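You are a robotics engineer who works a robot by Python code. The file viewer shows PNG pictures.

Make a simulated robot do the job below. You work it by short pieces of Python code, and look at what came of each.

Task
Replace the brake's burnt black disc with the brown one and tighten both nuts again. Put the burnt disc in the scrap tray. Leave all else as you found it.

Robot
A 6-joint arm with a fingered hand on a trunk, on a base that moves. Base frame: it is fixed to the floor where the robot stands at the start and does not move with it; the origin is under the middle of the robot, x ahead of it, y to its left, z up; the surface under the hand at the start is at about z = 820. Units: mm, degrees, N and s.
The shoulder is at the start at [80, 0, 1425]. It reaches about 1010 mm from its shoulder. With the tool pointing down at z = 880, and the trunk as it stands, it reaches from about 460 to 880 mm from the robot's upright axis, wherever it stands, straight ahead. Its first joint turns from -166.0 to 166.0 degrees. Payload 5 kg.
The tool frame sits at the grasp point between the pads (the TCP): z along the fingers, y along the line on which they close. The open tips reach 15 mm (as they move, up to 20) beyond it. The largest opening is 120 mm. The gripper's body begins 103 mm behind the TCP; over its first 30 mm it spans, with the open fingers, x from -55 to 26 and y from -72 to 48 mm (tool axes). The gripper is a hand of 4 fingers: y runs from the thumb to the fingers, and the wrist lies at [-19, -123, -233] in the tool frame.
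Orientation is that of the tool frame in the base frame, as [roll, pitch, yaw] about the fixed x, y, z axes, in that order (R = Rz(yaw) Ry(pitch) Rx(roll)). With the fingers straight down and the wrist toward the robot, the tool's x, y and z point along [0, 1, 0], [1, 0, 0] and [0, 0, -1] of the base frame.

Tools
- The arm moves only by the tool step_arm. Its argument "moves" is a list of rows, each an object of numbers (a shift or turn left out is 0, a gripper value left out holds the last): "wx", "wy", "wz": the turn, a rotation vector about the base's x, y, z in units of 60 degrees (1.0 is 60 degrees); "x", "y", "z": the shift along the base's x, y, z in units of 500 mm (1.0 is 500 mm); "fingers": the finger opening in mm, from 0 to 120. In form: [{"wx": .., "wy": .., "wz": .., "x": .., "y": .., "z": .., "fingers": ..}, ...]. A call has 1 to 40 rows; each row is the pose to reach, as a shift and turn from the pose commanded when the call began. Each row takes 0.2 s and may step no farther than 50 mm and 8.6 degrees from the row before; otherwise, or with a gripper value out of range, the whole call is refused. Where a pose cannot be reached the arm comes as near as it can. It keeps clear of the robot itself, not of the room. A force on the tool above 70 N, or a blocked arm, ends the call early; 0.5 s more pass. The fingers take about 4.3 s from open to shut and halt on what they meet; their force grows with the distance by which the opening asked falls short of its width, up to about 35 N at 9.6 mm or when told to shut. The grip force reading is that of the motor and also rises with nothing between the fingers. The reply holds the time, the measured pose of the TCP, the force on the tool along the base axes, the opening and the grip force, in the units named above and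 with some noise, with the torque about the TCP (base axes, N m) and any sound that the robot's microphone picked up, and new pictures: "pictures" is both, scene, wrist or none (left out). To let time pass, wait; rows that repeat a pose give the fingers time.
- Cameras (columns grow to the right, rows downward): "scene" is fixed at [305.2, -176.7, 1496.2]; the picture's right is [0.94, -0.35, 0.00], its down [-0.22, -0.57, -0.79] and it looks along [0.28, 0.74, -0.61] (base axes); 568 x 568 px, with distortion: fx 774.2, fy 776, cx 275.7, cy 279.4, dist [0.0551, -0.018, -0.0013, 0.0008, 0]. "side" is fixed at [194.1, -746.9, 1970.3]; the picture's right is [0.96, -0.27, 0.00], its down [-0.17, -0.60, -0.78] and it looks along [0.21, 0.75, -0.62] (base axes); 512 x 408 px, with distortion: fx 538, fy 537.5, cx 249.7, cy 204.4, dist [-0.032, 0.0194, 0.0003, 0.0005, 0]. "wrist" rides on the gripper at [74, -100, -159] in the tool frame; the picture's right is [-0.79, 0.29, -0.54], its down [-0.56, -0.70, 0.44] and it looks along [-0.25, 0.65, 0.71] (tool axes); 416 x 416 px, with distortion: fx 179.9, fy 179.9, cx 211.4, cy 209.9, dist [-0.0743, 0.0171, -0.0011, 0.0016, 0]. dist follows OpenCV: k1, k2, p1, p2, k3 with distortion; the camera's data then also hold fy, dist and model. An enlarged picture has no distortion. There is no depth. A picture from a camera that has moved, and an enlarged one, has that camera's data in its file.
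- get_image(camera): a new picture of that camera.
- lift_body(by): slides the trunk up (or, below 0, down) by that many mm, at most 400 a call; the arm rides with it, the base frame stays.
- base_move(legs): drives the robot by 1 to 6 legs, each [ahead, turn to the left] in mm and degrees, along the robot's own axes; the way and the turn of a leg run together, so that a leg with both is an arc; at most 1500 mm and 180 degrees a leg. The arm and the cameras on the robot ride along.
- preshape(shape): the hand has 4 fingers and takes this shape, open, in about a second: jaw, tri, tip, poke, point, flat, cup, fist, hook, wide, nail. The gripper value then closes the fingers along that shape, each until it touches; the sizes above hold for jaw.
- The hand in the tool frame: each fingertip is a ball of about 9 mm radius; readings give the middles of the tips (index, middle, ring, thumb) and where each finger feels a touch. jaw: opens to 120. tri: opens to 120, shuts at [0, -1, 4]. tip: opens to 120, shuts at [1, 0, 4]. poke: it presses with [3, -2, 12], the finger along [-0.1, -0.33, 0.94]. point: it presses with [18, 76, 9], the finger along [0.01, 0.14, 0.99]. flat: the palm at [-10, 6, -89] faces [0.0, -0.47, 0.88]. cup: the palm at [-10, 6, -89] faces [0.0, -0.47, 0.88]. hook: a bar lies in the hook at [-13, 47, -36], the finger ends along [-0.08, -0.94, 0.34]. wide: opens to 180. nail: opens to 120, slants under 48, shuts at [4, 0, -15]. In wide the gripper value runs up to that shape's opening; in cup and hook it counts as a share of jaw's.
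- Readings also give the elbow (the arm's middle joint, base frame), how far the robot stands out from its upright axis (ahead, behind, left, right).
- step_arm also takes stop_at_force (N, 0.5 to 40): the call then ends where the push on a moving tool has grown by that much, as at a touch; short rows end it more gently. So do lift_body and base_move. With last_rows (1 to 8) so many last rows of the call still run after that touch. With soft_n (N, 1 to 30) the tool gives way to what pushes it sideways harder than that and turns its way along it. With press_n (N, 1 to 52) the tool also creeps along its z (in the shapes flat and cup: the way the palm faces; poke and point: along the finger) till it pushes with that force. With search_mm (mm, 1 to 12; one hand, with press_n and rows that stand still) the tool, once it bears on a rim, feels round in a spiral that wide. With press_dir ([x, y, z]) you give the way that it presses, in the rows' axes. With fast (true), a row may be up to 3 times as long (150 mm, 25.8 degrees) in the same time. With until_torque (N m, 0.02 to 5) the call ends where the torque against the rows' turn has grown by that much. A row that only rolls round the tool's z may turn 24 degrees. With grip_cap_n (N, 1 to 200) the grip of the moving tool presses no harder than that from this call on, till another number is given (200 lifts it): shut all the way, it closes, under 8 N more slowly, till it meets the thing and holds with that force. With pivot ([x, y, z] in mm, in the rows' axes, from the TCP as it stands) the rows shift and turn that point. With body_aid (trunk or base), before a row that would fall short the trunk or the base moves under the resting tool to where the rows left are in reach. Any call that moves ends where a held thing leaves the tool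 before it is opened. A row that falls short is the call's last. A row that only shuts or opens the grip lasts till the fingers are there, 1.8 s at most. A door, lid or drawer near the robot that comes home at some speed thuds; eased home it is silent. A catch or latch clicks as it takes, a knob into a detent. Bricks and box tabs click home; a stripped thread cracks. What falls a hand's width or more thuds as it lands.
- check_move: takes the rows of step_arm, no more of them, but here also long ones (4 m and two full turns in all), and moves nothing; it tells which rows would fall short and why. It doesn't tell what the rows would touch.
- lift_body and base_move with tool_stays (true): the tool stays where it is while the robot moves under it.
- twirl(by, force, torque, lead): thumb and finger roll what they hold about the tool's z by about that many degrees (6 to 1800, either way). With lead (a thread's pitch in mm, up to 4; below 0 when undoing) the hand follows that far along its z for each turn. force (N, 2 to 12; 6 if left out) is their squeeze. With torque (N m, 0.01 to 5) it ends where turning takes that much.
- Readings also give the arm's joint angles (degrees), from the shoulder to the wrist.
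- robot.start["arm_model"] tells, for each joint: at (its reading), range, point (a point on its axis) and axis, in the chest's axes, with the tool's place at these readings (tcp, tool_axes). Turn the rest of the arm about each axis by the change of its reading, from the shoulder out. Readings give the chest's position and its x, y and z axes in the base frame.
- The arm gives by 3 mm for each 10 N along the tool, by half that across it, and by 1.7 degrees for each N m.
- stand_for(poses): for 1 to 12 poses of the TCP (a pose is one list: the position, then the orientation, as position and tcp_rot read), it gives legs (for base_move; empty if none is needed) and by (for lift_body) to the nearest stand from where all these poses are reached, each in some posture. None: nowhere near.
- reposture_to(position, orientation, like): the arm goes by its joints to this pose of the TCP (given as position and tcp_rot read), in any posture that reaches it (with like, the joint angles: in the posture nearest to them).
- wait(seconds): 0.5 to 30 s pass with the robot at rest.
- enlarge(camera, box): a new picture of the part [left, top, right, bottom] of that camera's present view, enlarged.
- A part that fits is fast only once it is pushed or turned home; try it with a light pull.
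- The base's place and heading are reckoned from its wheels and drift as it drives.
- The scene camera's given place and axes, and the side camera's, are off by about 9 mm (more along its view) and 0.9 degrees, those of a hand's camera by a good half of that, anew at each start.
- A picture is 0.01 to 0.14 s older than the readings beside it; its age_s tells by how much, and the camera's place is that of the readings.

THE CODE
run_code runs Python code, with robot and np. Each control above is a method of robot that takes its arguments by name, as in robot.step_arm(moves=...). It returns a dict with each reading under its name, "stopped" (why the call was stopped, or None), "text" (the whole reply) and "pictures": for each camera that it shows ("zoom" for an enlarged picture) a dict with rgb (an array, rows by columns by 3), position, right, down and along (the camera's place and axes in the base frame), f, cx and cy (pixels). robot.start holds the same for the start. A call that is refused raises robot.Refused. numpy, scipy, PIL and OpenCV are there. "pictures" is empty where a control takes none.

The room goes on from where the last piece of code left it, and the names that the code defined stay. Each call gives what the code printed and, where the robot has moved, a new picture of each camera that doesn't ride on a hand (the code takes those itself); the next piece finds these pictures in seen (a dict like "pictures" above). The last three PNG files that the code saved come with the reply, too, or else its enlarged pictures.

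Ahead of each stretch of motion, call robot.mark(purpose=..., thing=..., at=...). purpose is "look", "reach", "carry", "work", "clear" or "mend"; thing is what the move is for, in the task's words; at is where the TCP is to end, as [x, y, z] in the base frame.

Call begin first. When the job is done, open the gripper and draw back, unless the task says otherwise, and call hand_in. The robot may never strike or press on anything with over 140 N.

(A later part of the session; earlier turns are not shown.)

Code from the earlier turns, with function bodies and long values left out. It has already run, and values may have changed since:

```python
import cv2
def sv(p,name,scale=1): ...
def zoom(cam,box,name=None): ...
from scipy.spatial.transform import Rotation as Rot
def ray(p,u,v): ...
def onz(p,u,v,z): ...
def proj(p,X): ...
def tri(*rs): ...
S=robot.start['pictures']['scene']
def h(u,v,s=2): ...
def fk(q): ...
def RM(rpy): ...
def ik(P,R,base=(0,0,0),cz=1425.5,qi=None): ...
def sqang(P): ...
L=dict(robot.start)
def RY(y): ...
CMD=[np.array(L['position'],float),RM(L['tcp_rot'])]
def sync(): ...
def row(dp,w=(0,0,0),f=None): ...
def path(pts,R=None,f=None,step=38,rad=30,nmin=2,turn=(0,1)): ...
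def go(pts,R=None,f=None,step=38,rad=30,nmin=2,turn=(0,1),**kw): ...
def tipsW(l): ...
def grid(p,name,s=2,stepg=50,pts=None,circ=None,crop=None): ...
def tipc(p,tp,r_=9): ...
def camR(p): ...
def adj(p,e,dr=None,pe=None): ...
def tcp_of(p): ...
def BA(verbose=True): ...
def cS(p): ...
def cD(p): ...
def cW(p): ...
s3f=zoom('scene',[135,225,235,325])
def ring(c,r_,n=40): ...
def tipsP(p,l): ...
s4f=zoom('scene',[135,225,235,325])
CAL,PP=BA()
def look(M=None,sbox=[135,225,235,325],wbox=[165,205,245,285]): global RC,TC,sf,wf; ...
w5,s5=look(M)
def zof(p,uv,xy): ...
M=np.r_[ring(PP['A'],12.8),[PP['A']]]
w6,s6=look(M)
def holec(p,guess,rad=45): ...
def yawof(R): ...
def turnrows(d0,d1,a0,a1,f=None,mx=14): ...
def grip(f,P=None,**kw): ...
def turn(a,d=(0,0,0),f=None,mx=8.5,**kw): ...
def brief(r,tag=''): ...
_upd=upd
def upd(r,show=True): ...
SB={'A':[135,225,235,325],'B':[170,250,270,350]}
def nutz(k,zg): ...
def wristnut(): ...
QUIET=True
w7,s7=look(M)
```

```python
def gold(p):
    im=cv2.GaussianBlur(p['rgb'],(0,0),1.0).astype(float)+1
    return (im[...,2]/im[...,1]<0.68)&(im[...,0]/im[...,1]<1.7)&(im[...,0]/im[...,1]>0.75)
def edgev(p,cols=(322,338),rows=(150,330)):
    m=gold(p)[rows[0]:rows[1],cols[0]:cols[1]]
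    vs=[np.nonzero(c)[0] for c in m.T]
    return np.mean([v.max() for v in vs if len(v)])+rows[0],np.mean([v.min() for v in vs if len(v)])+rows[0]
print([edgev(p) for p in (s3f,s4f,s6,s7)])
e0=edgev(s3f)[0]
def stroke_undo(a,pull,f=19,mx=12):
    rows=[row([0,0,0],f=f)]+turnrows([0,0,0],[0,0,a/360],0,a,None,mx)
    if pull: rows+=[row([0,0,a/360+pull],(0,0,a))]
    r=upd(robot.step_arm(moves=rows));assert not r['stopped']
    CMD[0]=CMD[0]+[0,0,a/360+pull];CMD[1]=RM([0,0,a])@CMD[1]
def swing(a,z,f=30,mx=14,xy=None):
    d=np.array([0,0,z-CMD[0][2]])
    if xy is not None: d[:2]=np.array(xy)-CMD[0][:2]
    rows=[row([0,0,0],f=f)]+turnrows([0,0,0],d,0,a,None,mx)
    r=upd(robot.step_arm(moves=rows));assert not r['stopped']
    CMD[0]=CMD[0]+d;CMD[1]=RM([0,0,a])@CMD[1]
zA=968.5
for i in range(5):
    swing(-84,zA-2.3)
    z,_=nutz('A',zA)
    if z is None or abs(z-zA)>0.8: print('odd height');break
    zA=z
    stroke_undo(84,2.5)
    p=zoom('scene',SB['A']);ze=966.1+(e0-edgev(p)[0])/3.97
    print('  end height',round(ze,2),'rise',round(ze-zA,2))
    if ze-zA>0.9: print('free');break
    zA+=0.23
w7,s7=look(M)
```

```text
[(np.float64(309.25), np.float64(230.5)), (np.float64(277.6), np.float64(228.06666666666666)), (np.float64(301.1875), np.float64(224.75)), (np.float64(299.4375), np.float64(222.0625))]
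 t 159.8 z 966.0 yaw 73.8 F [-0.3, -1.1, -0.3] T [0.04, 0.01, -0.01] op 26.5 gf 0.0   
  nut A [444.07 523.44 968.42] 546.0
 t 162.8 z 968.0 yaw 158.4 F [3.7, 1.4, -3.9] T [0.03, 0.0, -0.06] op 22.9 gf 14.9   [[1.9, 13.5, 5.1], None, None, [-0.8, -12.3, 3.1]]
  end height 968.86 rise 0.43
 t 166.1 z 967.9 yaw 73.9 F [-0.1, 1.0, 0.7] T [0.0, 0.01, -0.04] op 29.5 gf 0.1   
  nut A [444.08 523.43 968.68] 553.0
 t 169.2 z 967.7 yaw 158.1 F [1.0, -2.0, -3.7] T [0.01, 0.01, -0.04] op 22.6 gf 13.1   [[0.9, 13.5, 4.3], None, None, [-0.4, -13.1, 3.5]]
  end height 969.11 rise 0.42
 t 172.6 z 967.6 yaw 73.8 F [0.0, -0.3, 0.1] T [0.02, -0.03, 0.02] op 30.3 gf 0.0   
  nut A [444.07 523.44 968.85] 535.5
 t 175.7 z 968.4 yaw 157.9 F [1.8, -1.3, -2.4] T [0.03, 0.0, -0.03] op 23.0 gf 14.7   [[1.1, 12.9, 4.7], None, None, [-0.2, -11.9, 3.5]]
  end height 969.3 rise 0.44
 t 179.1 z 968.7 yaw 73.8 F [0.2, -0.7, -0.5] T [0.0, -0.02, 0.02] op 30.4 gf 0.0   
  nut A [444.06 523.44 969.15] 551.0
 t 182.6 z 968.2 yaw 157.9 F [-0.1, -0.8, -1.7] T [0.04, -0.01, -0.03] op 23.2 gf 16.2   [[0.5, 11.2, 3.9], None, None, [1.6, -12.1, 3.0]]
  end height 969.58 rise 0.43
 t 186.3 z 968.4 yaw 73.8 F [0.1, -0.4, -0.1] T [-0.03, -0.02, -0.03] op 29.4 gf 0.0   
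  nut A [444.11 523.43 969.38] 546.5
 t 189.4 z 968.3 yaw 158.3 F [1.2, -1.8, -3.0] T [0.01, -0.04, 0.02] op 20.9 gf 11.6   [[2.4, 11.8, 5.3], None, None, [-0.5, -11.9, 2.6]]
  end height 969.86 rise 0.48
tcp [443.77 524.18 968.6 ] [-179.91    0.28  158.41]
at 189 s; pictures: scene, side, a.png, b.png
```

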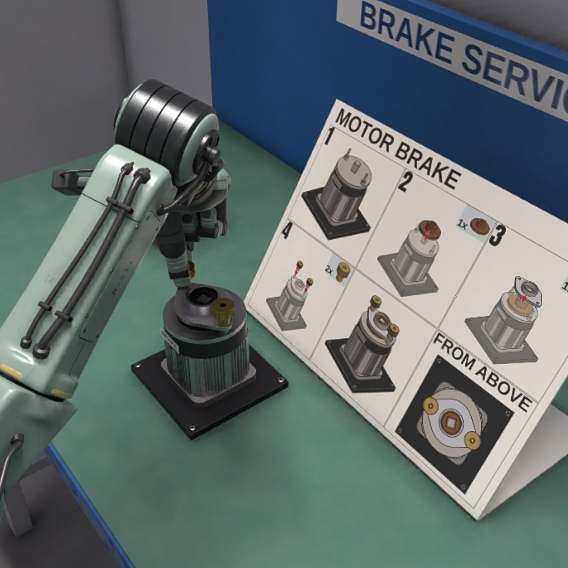

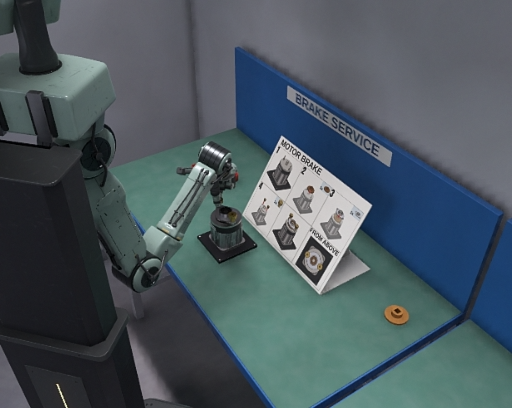

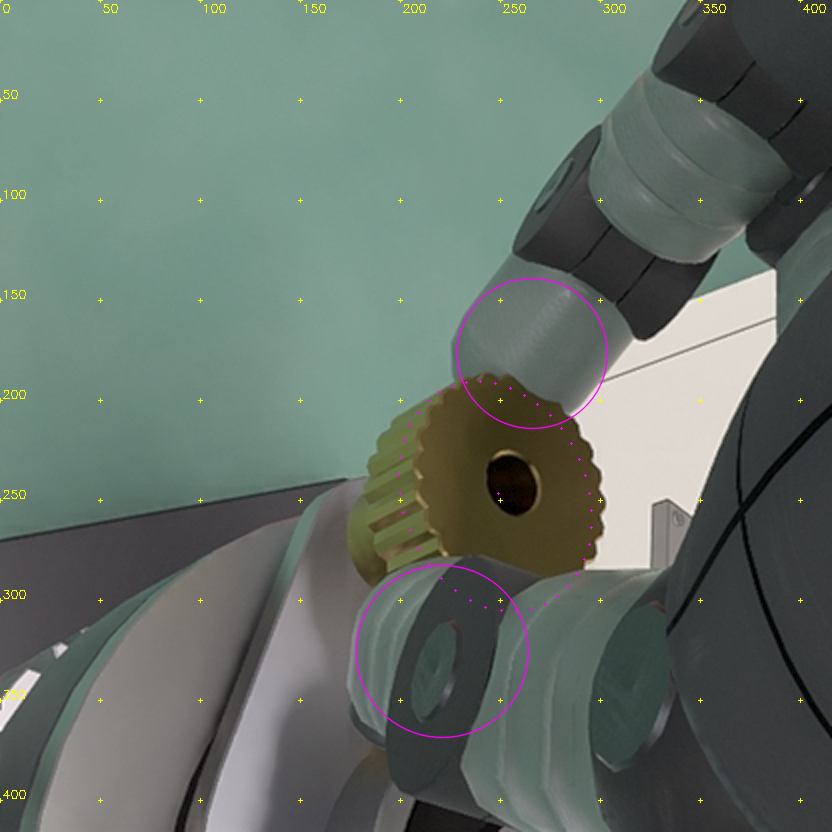

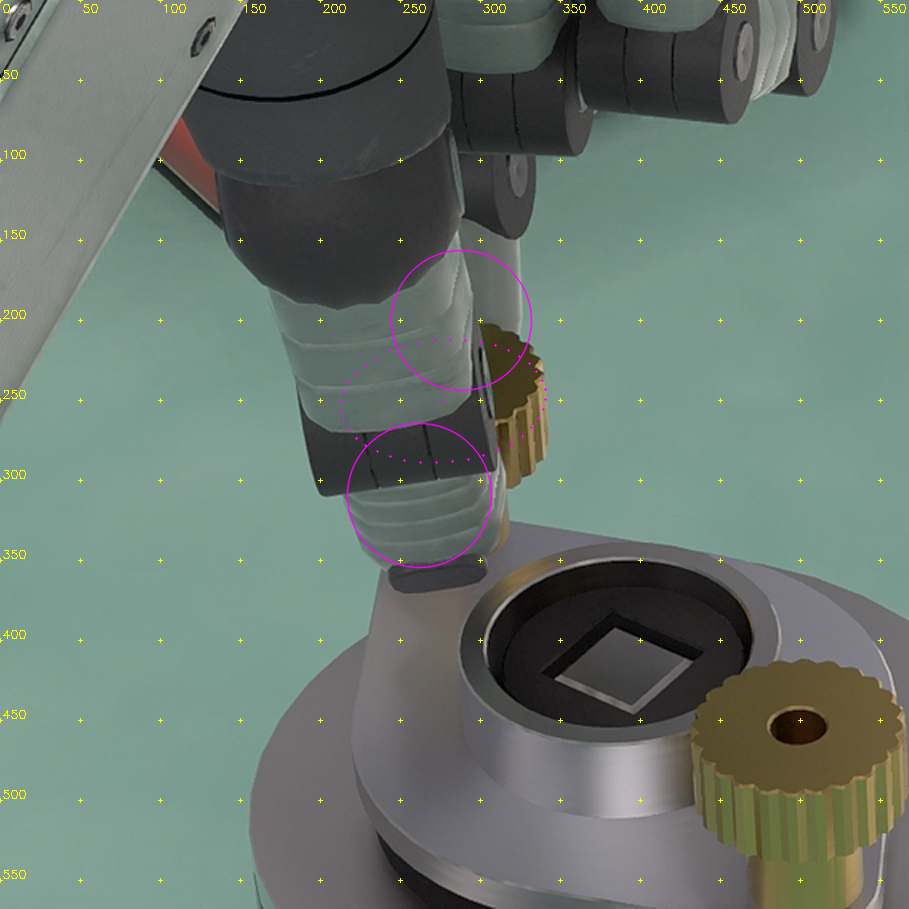

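```python
def undoA(n):
    global zA
    for i in range(n):
        swing(-84,zA-2.0,f=32)
        z,_=nutz('A',zA)
        if z is None or abs(z-zA)>0.8: print('odd height');return 'odd'
        zA=z
        stroke_undo(84,2.5)
        p=zoom('scene',SB['A']);ze=966.1+(e0-edgev(p)[0])/3.97
        print('  end height',round(ze,2),'rise',round(ze-zA,2))
        if ze-zA>0.9: print('free');return 'free'
        zA+=0.23
undoA(8)
w7,s7=look(M)
```

```text
t 192.5 z 968.6 yaw 74.0 F [0.2, 0.6, 0.8] T [0.01, 0.0, -0.01] op 33.0 gf 0.0   
  nut A [444.14 523.42 969.61] 541.0
 t 195.8 z 968.6 yaw 158.2 F [3.1, 2.1, -3.0] T [0.04, -0.03, -0.02] op 20.6 gf 8.8   [[2.0, 13.5, 5.1], None, None, [-1.1, -12.3, 3.3]]
  end height 970.07 rise 0.46
 t 199.3 z 970.1 yaw 73.8 F [0.0, -0.2, 0.0] T [-0.03, -0.01, 0.02] op 29.6 gf 0.1   
  nut A [444.15 523.42 969.9 ] 555.0
 t 202.6 z 970.5 yaw 158.2 F [0.2, 0.2, 0.2] T [0.0, -0.02, 0.0] op 22.2 gf 5.1   [[-0.9, 12.7, 5.3], None, None, [-1.0, -13.3, 2.7]]
  end height 970.57 rise 0.68
 t 205.7 z 970.1 yaw 74.0 F [-0.2, 0.1, 0.0] T [0.0, 0.02, 0.01] op 32.5 gf 0.0   
  nut A [444.41 523.37 969.96] 543.5
 t 209.0 z 969.9 yaw 158.3 F [1.8, -0.2, -0.2] T [0.0, -0.01, 0.02] op 23.1 gf 14.0   [[0.9, 13.4, 3.9], None, None, [1.5, -13.2, 2.4]]
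  end height 973.38 rise 3.42
free
tcp [445.23 524.17 968.73] [179.86  -0.09 158.27]
at 209 s; pictures: scene, side, a.png, b.png
```

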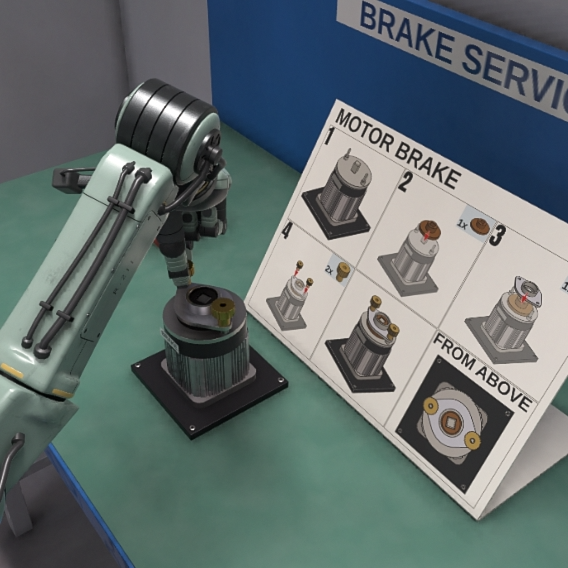

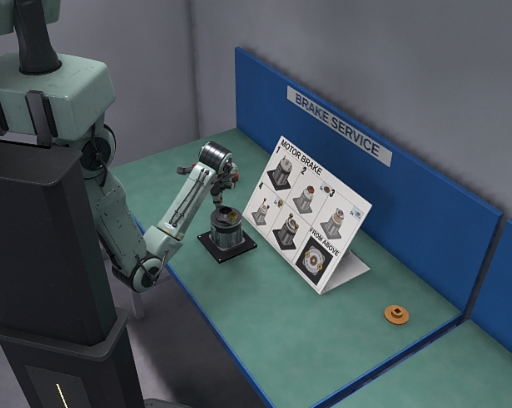

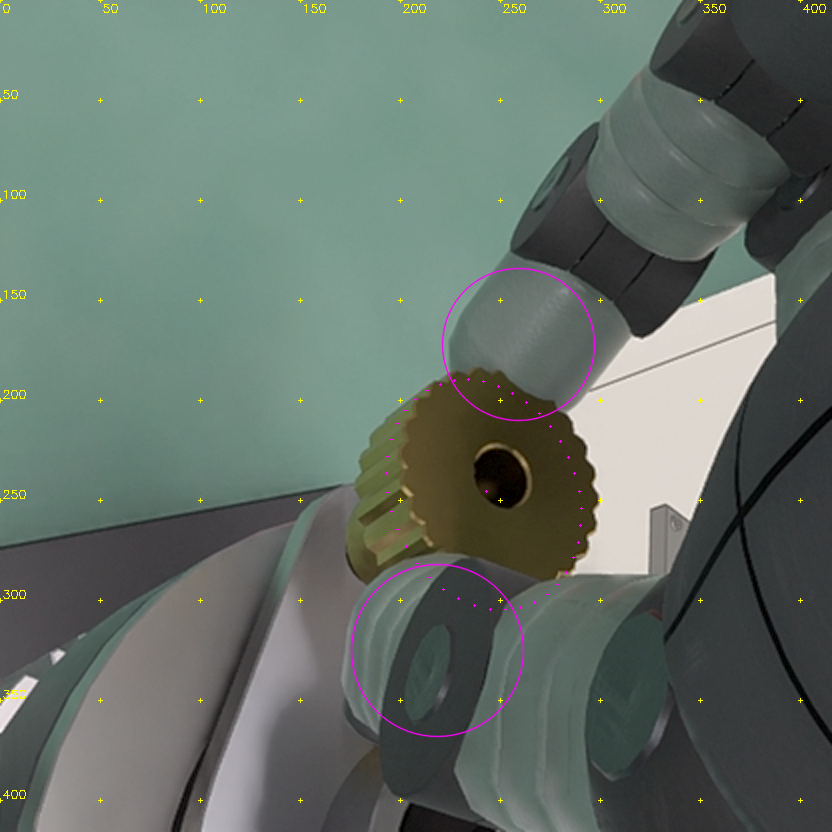

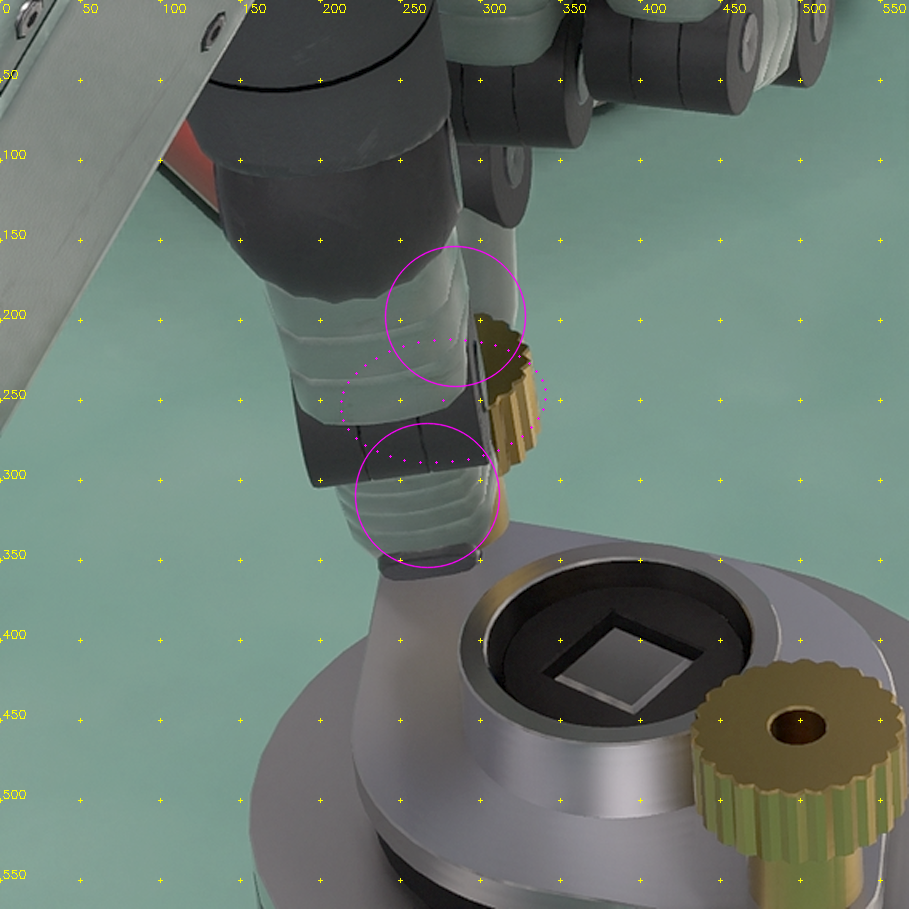

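```python
NN=np.array([np.cos(np.radians(17.65)),np.sin(np.radians(17.65)),0]);TT=np.array([-NN[1],NN[0],0])
PA=np.array([411,628.]);PB=np.array([339,606.])
robot.mark(purpose='carry',thing='far nut',at=[*PA,843])
c=CMD[0].copy();print(c)
go([c+[0.5,0,8]],step=4)
go([c+[0.5,0,30],[*PA,985],[*PA,853]],RY(100),rad=45,step=32,turn=(0.1,0.85))
def sbox(X,n=100):
    u,v=proj(cS(S),X);u=int(np.clip(u-n/2,0,568-n));v=int(np.clip(v-n/2,0,568-n));return [u,v,u+n,v+n]
w8,s8=look(np.r_[ring([*PA,821],7),ring([*PA,845],12.8)],sbox=sbox([*PA,845]))
sst=zoom('scene',[150,245,250,345],'c.png')
```

```text
[444.   523.2  970.86]
 t 210.1 z 979.8 yaw 158.1 F [-0.4, 0.0, -1.0] T [0.01, -0.01, -0.02] op 22.2 gf 12.4   [[1.0, 12.9, 5.4], None, None, [1.9, -12.4, 3.7]]
 t 213.4 z 854.1 yaw 100.1 F [0.1, -0.4, 0.3] T [-0.01, 0.01, 0.01] op 22.7 gf 14.5   [[-0.1, 12.2, 4.4], None, None, [2.5, -12.8, 2.7]]
tcp [413.76 628.75 854.19] [-179.85    0.12  100.06]
at 213 s; pictures: scene, side, a.png, b.png, c.png
```

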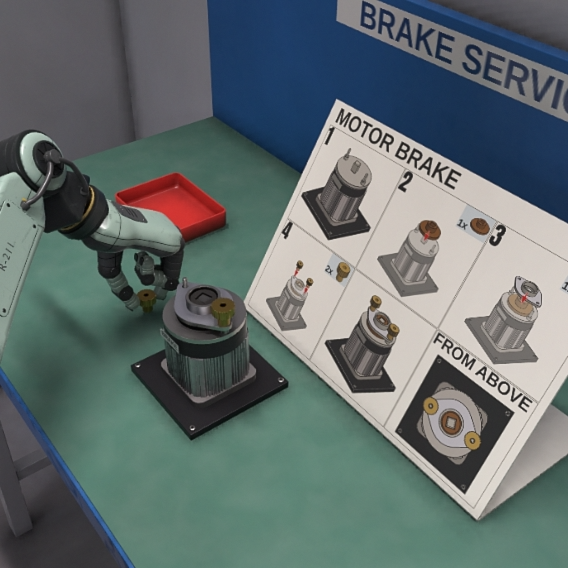

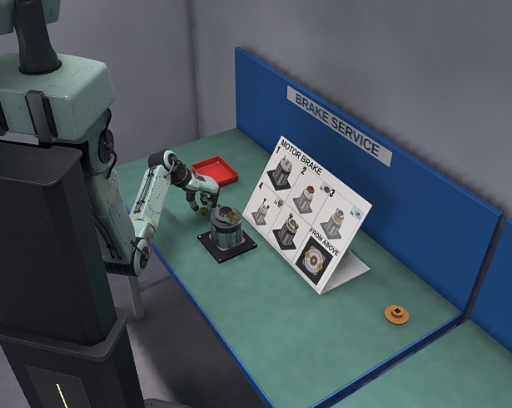

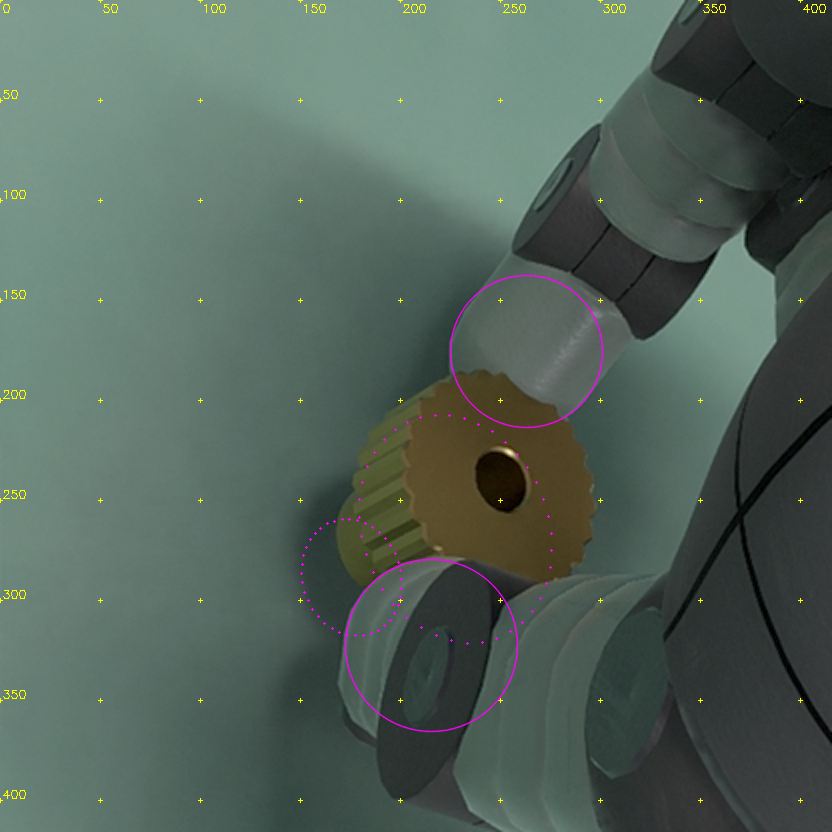

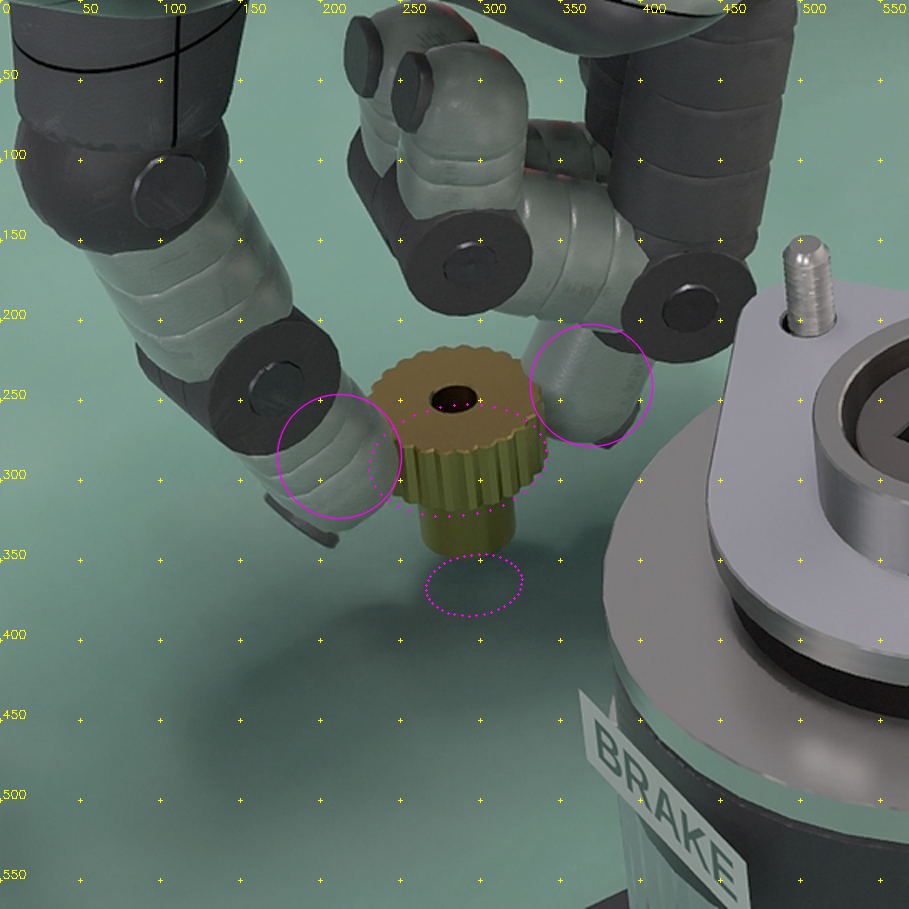

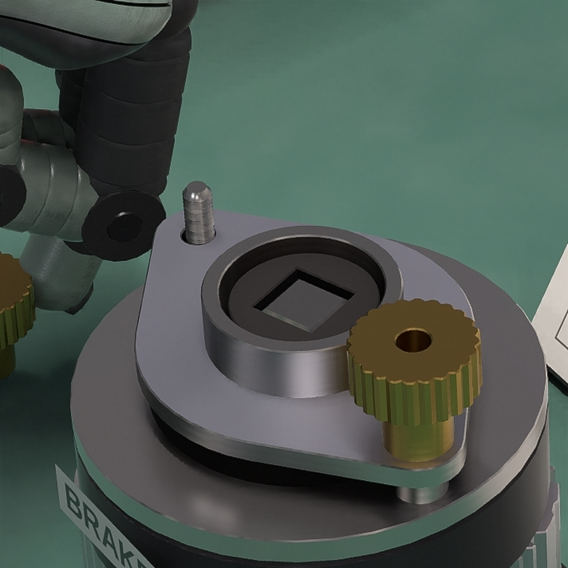

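```python
def down(z,force=2.5,step=3,xy=None):
    P=np.array([*(CMD[0][:2] if xy is None else xy),z]);keep=P.copy()
    d=P-CMD[0];n=int(np.ceil(np.linalg.norm(d)/step))
    r=upd(robot.step_arm(moves=[row(d*(i+1)/n) for i in range(n)],stop_at_force=force))
    CMD[0]=keep
    if r['stopped']: CMD[0][2]=r['position'][2]
    return r
down(839,step=2.5)
w9,s9=look(np.r_[ring([*PA,821],7),ring([*PA,845],12.8)],sbox=sbox([*PA,845]))
```

```text
t 215.1 z 844.3 yaw 100.1 F [0.2, -0.2, 0.5] T [0.0, -0.01, 0.0] op 21.4 gf 14.3 stopped in row 6: the force on the tool changed by as much as was asked; the commanded pose now lies on the row's line, as far along as the tool got  [[1.1, 12.0, 5.3], None, None, [1.7, -13.1, 2.8]]
{'stopped in row 6': "the force on the tool changed by as much as was asked; the commanded pose now lies on the row's line, as far along as the tool got"}
tcp [412.22 629.13 845.5 ] [-179.82    0.02  100.07]
at 215 s; pictures: scene, side, a.png, b.png
```

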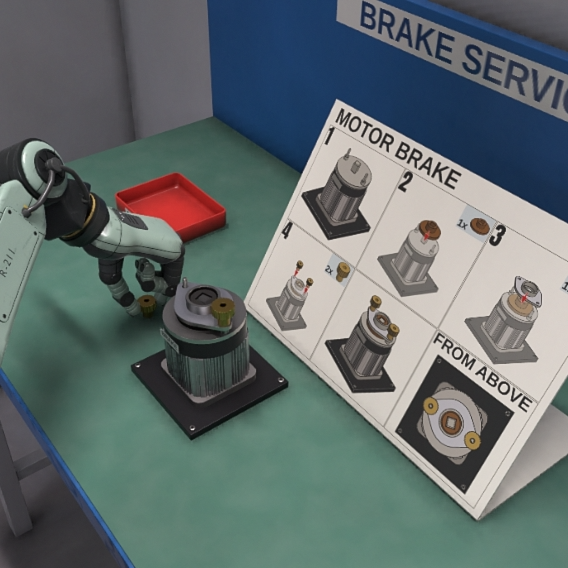

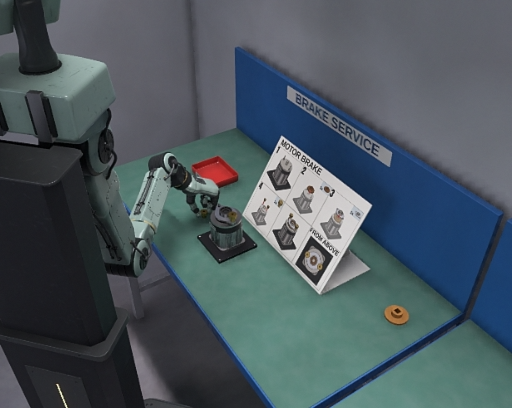

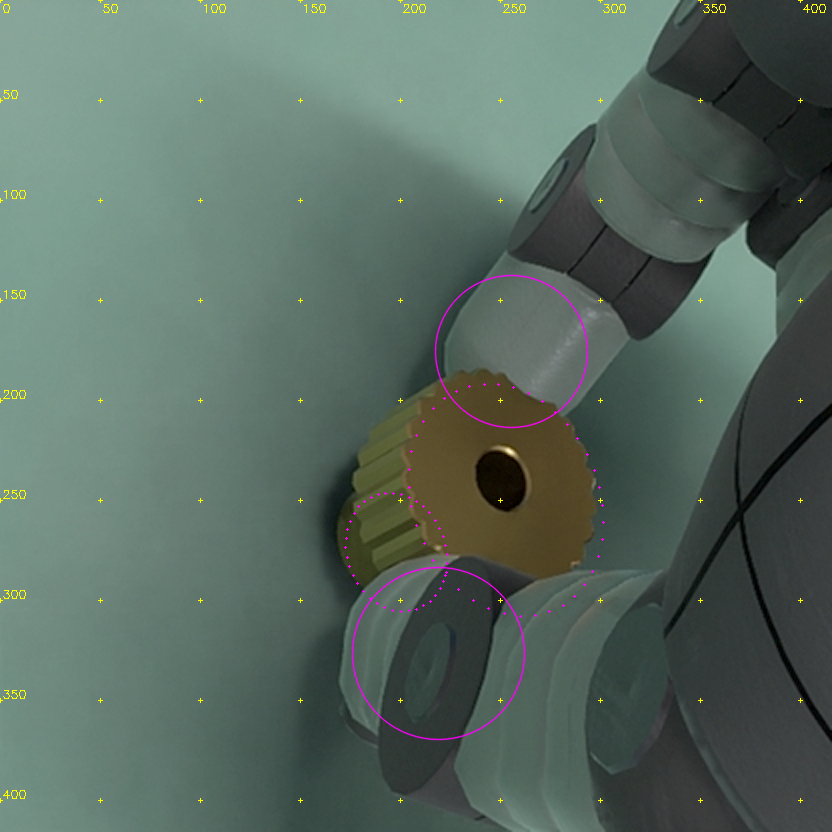

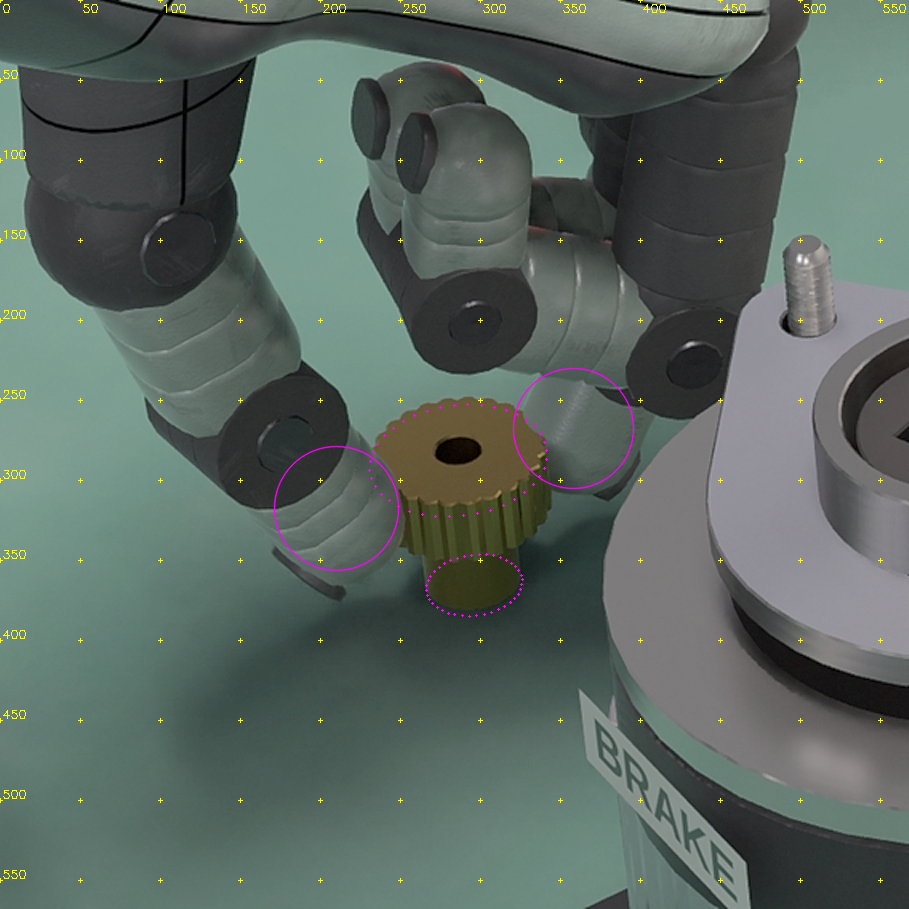

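```python
BASE=(68.9,122.1,60.9)
for y in (62,66,70,74): print(y,ik([468.3,447.5,970],RY(y),base=BASE,cz=1426)[:2])
print(ik([468.3,447.5,1000],RY(70),base=BASE,cz=1426)[:2],ik([468.3,447.5,995],RY(80),base=BASE,cz=1426)[:2])
robot.mark(purpose='clear',thing='far nut',at=[*PA,845])
grip(38)
wPA,sPA=look(None,sbox=sbox([*PA,845]));cmdPA=CMD[0].copy();LPA=L
sv(sPA,'c.png')
hc=holec(sPA,(286,282));print(hc,holec(wPA,(250,240)))
assert hc is not None and np.hypot(*(hc[0]-[286,282]))<12
robot.mark(purpose='reach',thing='near nut',at=[468.3,447.5,965])
go([[*PA,992],[468.0,447.3,992],[468.0,447.3,964.5]],RY(70),rad=22,step=34,turn=(0.15,1))
MB=np.r_[ring(PP['B'],12.8),[PP['B']]]
w10,s10=look(MB,sbox=SB['B'])
```

```text
62 (array([  10.23,    7.22,    0.  ,  120.22,  -39.91, -113.06,   57.78]), np.float64(3.0218969830352736e-13))
66 (array([  10.73,    6.2 ,    0.  ,  121.54,  -38.36, -111.04,   54.59]), np.float64(3.3056706457131845e-12))
70 (array([  11.34,    5.21,    0.  ,  122.79,  -36.64, -109.03,   51.34]), np.float64(1.0361863741098807e-11))
74 (array([  12.06,    4.27,    0.  ,  123.97,  -34.75, -107.06,   48.03]), np.float64(2.695616597976873e-13))
(array([  11.34,    7.77,    0.  ,  125.56,  -37.88, -113.26,   47.9 ]), np.float64(5.53098710227445e-13)) (array([  13.35,    5.12,    0.  ,  127.97,  -32.3 , -108.04,   40.39]), np.float64(3.3242957325972214e-13))
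 t 216.8 z 844.0 yaw 100.1 F [-0.03, -0.16, 0.52] T [-0.03, -0.02, -0.02] op 38.0 gf 0.0   
tcp [412.3  629.33 845.29] [-179.81    0.02  100.07]
(array([284.67, 282.52]), 421.5) (array([250.8 , 241.84]), 597.5)
 t 219.9 z 965.1 yaw 70.0 F [-0.2, -0.4, 0.1] T [-0.02, 0.01, 0.04] op 38.0 gf 0.1   
tcp [467.2  447.16 964.9 ] [179.9   -0.06  70.05]
at 220 s; pictures: scene, side, c.png, a.png, b.png
```

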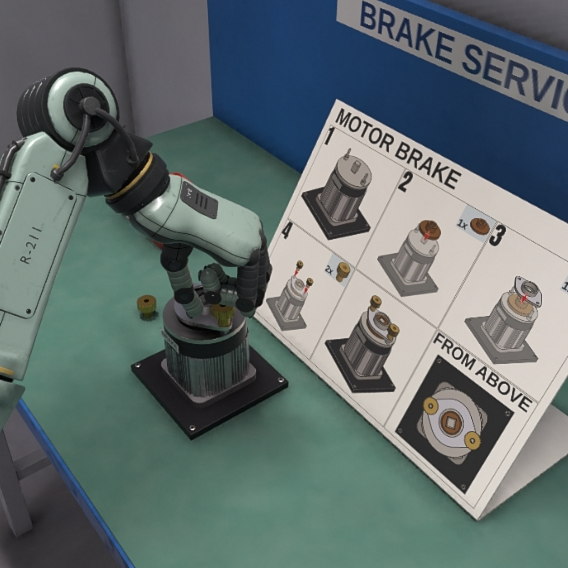

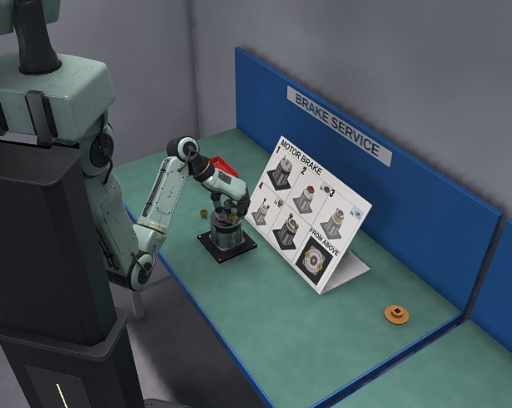

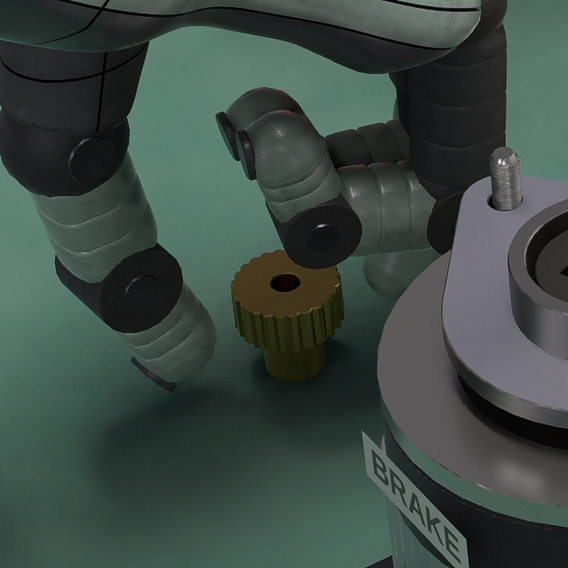

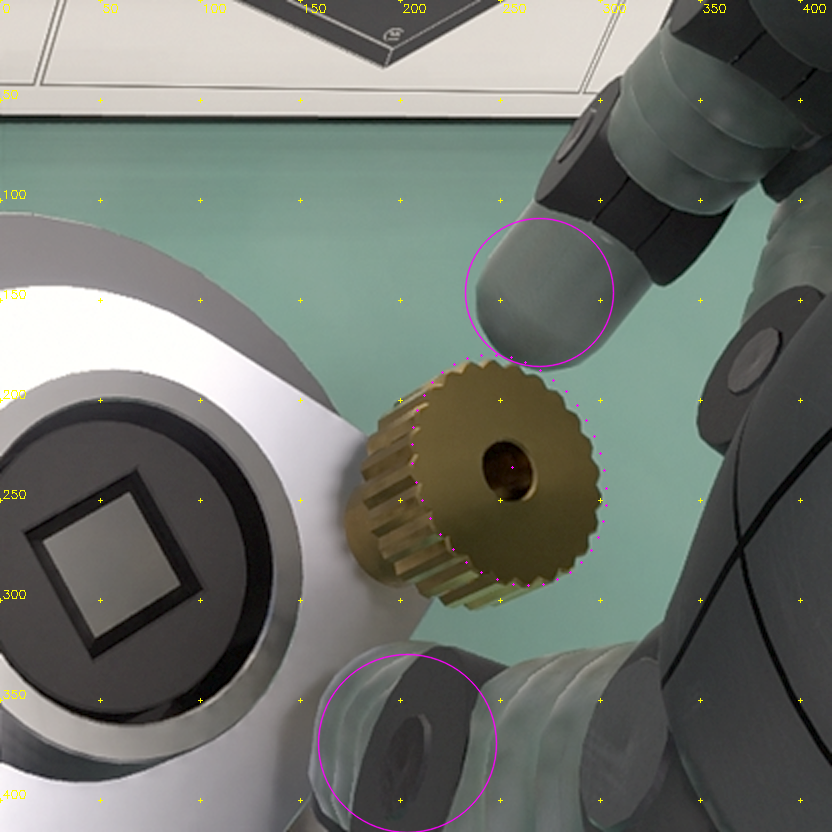

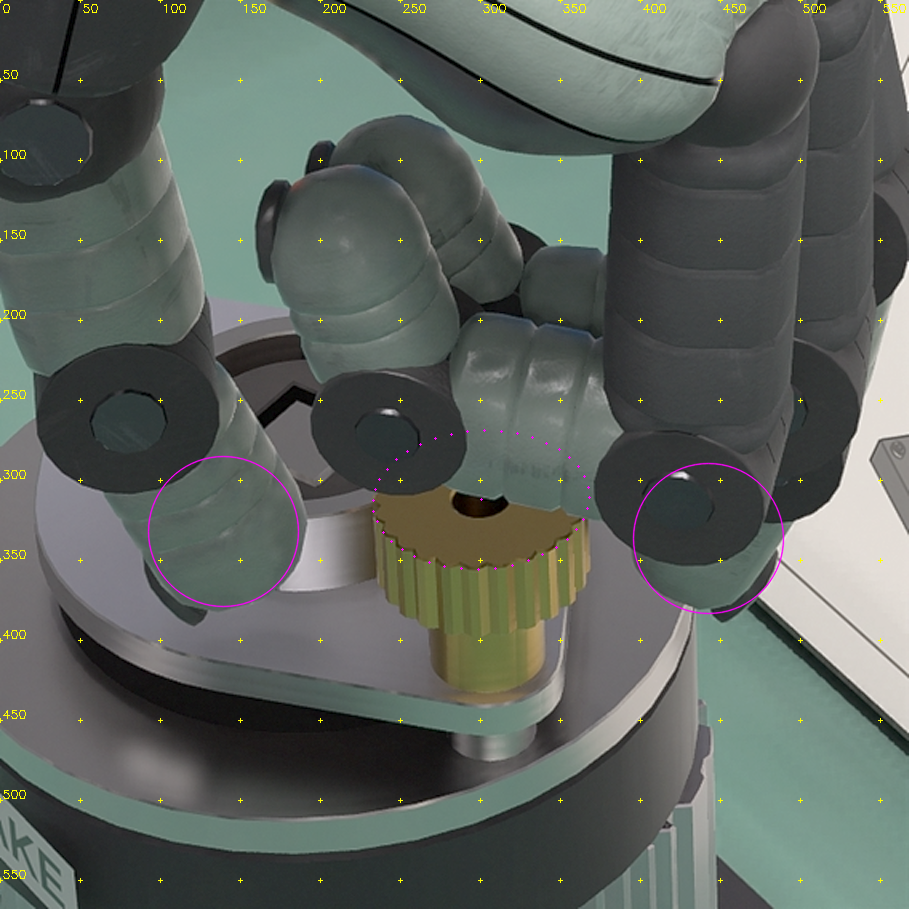

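```python
robot.mark(purpose='work',thing='near nut',at=[468,447.3,970])
grip(18)
for a in (3,3,4,5): turn(a,(0,0,a/360))
turn(73,(0,0,0.2),mx=12)
w11,s11=look(MB,sbox=SB['B'])
```

```text
t 221.2 z 964.9 yaw 70.0 F [0.18, -0.72, -0.04] T [-0.04, -0.01, -0.03] op 21.5 gf 17.5   [[3.4, 13.2, 5.4], None, None, [-1.2, -11.6, 3.1]]
 t 222.1 z 965.0 yaw 73.3 F [0.9, -0.2, -0.8] T [-0.03, -0.01, 0.0] op 21.6 gf 13.4   [[2.6, 12.7, 4.9], None, None, [0.3, -12.2, 3.1]]
 t 222.9 z 964.9 yaw 76.1 F [-0.1, -1.2, 2.4] T [-0.03, 0.0, -0.02] op 22.1 gf 14.1   [[2.6, 12.9, 5.0], None, None, [0.0, -12.5, 3.4]]
 t 223.5 z 965.1 yaw 80.0 F [0.1, -1.9, -0.2] T [0.01, 0.01, 0.03] op 22.1 gf 14.6   [[1.8, 13.7, 4.6], None, None, [0.6, -12.5, 2.9]]
 t 224.2 z 965.1 yaw 84.9 F [-1.3, -3.6, 0.0] T [-0.01, 0.01, -0.05] op 22.1 gf 14.8   [[1.5, 13.4, 5.2], None, None, [-1.2, -11.5, 2.7]]
 t 226.3 z 965.0 yaw 158.3 F [2.1, -2.8, 1.2] T [-0.01, -0.01, 0.0] op 22.9 gf 17.5   [[1.6, 12.3, 4.1], None, None, [-1.1, -11.8, 3.0]]
tcp [469.34 446.77 963.86] [179.5    0.36 158.44]
at 226 s; pictures: scene, side, a.png, b.png
```

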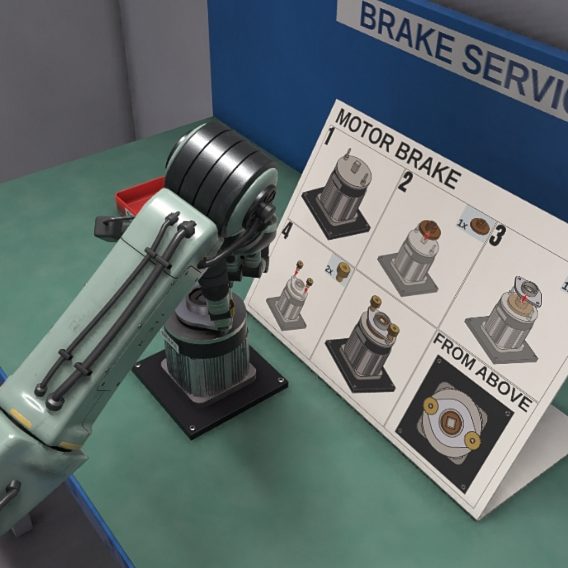

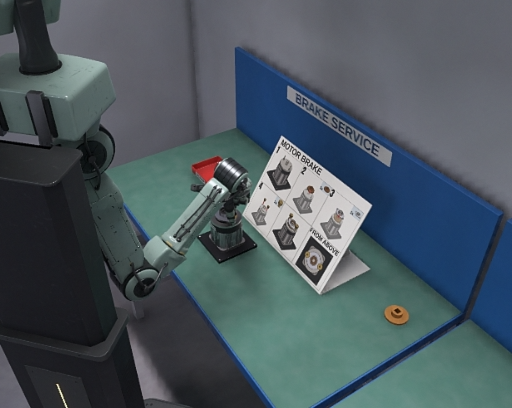

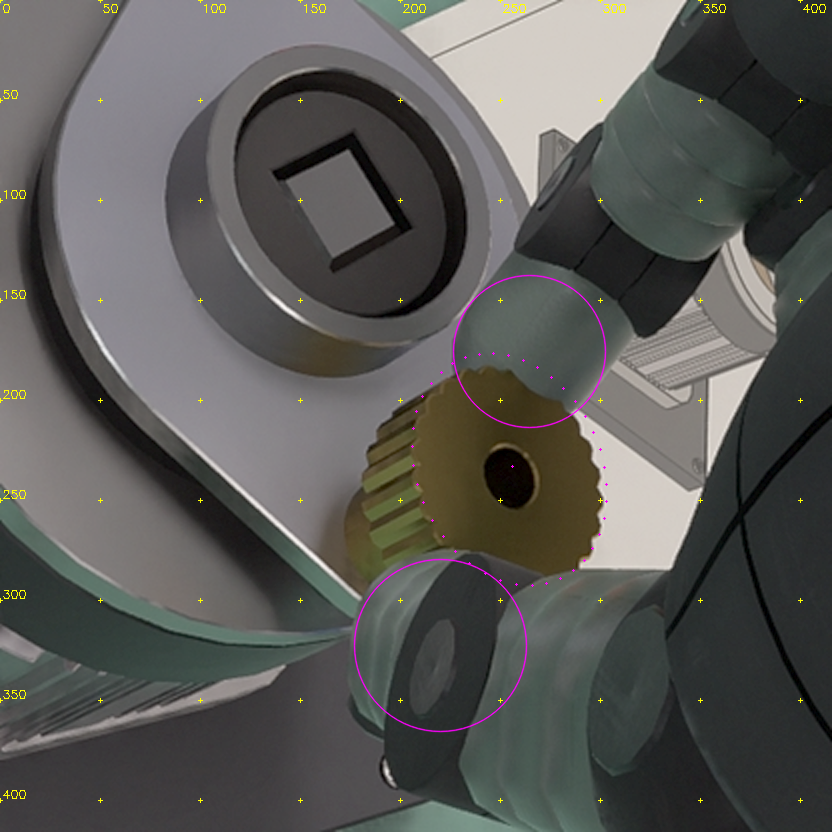

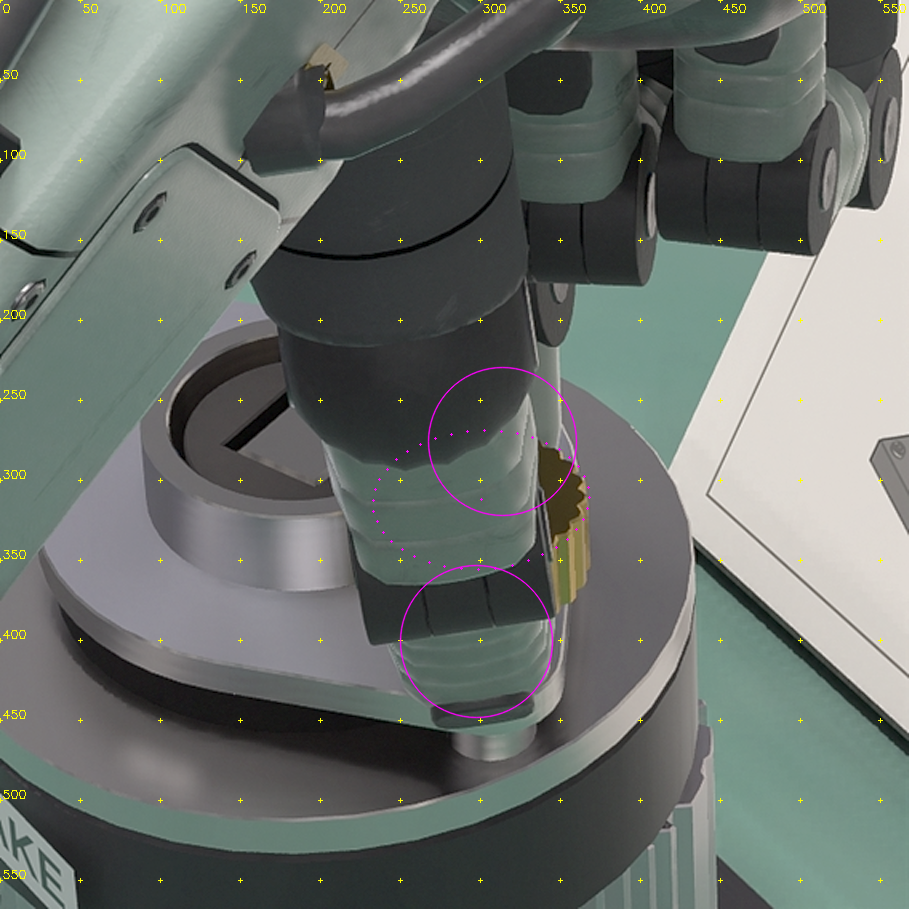

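```python
def eB(p): return (edgev(p,(243,262),(280,410))[0]+edgev(p,(345,362),(280,410))[0])/2
eB0=eB(s10);kB=abs(np.diff(proj(cS(s10),[PP['B'],PP['B']+[0,0,1]])[:,1])[0]);print(eB0,kB)
zB=966.4
for i in range(15):
    swing(-88,zB-1.6,f=32)
    p=zoom('scene',SB['B']);z=966.15+(eB0-eB(p))/kB;print('  height',round(z,2))
    if abs(z-zB)>0.6: print('odd');break
    if z>969.65: break
    stroke_undo(88,0);zB+=88/360
w11,s11=look(MB,sbox=SB['B']);print(zB,i)
```

```text
378.97058823529414 4.042640261450515
 t 229.4 z 964.4 yaw 69.5 F [0.3, -0.1, 0.4] T [-0.02, -0.02, 0.01] op 32.4 gf 0.1   
  height 966.4
 t 232.5 z 964.4 yaw 158.0 F [2.7, -0.2, 1.5] T [0.03, -0.05, 0.0] op 20.6 gf 8.7   [[2.1, 12.3, 5.2], None, None, [-1.1, -13.6, 3.3]]
 t 235.6 z 965.9 yaw 69.9 F [0.4, -0.2, 0.2] T [0.0, 0.01, 0.02] op 31.8 gf 0.1   
  height 966.63
 t 238.5 z 965.4 yaw 157.8 F [0.4, 2.0, 0.8] T [0.04, 0.02, -0.08] op 20.9 gf 7.1   [[2.4, 12.1, 5.1], None, None, [-0.1, -12.8, 2.9]]
 t 241.5 z 965.7 yaw 70.0 F [-0.6, 0.0, -0.2] T [0.02, -0.01, -0.03] op 30.1 gf 0.0   
  height 966.87
 t 244.6 z 965.9 yaw 158.2 F [1.8, 0.2, 1.7] T [-0.01, 0.01, -0.01] op 21.3 gf 9.8   [[1.1, 13.3, 5.6], None, None, [-1.0, -12.5, 3.6]]
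 t 247.7 z 965.5 yaw 69.9 F [0.0, 0.0, -0.5] T [0.0, -0.01, 0.02] op 32.8 gf 0.0   
  height 967.17
 t 250.6 z 966.0 yaw 158.1 F [4.1, 1.3, -0.3] T [-0.01, -0.03, -0.01] op 21.4 gf 9.6   [[1.9, 12.3, 5.1], None, None, [-0.9, -12.9, 2.8]]
 t 254.1 z 966.2 yaw 70.0 F [0.4, -0.7, 0.3] T [0.0, 0.0, 0.03] op 32.0 gf 0.1   
  height 967.38
 t 257.0 z 966.1 yaw 158.2 F [1.6, 1.2, 0.4] T [0.07, -0.01, 0.0] op 21.5 gf 5.4   [[0.6, 13.3, 5.4], None, None, [-0.3, -13.0, 3.0]]
 t 260.0 z 965.7 yaw 70.0 F [0.3, -1.0, -0.2] T [-0.02, 0.01, 0.01] op 32.8 gf 0.1   
  height 967.6
 t 263.1 z 966.7 yaw 158.4 F [3.9, -2.3, -0.3] T [-0.01, -0.02, -0.07] op 22.3 gf 12.8   [[-0.1, 13.1, 5.6], None, None, [0.9, -13.7, 3.1]]
 t 266.1 z 965.5 yaw 70.0 F [0.3, 0.9, 0.5] T [-0.02, -0.03, 0.01] op 31.5 gf 0.1   
  height 967.8
 t 269.1 z 965.3 yaw 158.2 F [3.6, -1.4, 0.0] T [0.02, 0.0, -0.03] op 22.7 gf 14.4   [[1.4, 12.9, 4.3], None, None, [1.5, -11.7, 2.6]]
 t 272.2 z 967.4 yaw 69.8 F [-0.6, 0.3, 0.7] T [0.02, 0.05, 0.02] op 33.4 gf 0.0   
  height 968.08
 t 275.1 z 965.8 yaw 157.8 F [1.7, -0.5, 0.2] T [-0.03, 0.0, -0.02] op 21.6 gf 8.9   [[1.8, 12.3, 4.7], None, None, [1.5, -12.6, 2.9]]
 t 278.5 z 965.6 yaw 70.0 F [0.7, -0.8, 0.3] T [0.04, 0.01, -0.04] op 31.4 gf 0.1   
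  height 968.25
 t 281.4 z 965.4 yaw 158.1 F [1.5, 1.6, -0.2] T [0.02, -0.01, -0.06] op 18.4 gf 1.1   [[2.2, 12.5, 5.2], None, None, [0.7, -12.0, 3.4]]
 t 284.6 z 965.2 yaw 69.9 F [-0.5, 0.1, 0.0] T [0.0, 0.01, -0.03] op 32.4 gf 0.1   
  height 968.53
 t 287.7 z 967.5 yaw 158.5 F [2.8, -1.5, 0.1] T [0.01, -0.01, -0.03] op 23.5 gf 17.0   [[2.4, 12.8, 3.5], None, None, [-0.1, -11.8, 2.0]]
 t 290.7 z 967.8 yaw 70.0 F [0.4, 0.5, 0.3] T [-0.03, -0.01, 0.01] op 30.0 gf 0.1   
  height 968.74
 t 293.4 z 967.5 yaw 158.1 F [-0.8, 1.2, -0.5] T [-0.01, 0.0, -0.04] op 20.6 gf 6.9   [[2.6, 11.7, 4.8], None, None, [0.4, -13.2, 3.3]]
 t 296.5 z 967.3 yaw 70.0 F [-0.3, -0.3, 0.5] T [0.01, 0.01, -0.02] op 31.7 gf 0.1   
  height 969.02
 t 299.6 z 966.8 yaw 158.3 F [2.3, 1.9, 1.2] T [0.02, -0.01, -0.04] op 20.9 gf 6.2   [[1.0, 12.2, 4.6], None, None, [0.0, -13.6, 3.2]]
 t 302.6 z 966.8 yaw 69.8 F [-0.1, 0.2, 0.2] T [0.01, 0.0, -0.02] op 31.4 gf 0.0   
  height 969.23
 t 305.5 z 968.2 yaw 158.2 F [0.4, 3.0, 1.3] T [0.01, -0.02, -0.04] op 19.7 gf 5.2   [[-0.3, 11.9, 4.9], None, None, [-1.2, -13.4, 3.3]]
 t 308.5 z 966.7 yaw 69.8 F [-0.1, 0.2, 0.5] T [0.0, 0.0, 0.0] op 33.7 gf 0.1   
  height 969.44
 t 311.6 z 967.1 yaw 158.4 F [-1.4, -1.2, 0.8] T [0.0, 0.03, -0.01] op 21.7 gf 10.9   [[0.4, 13.6, 3.5], None, None, [-0.2, -12.9, 3.4]]
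 t 314.6 z 966.2 yaw 70.0 F [-0.7, 0.3, 0.3] T [-0.02, -0.04, 0.0] op 33.6 gf 0.1   
  height 969.67
tcp [468.78 447.33 967.41] [179.49  -0.15  70.08]
969.8222222222217 14
at 315 s; pictures: scene, side, a.png, b.png
```

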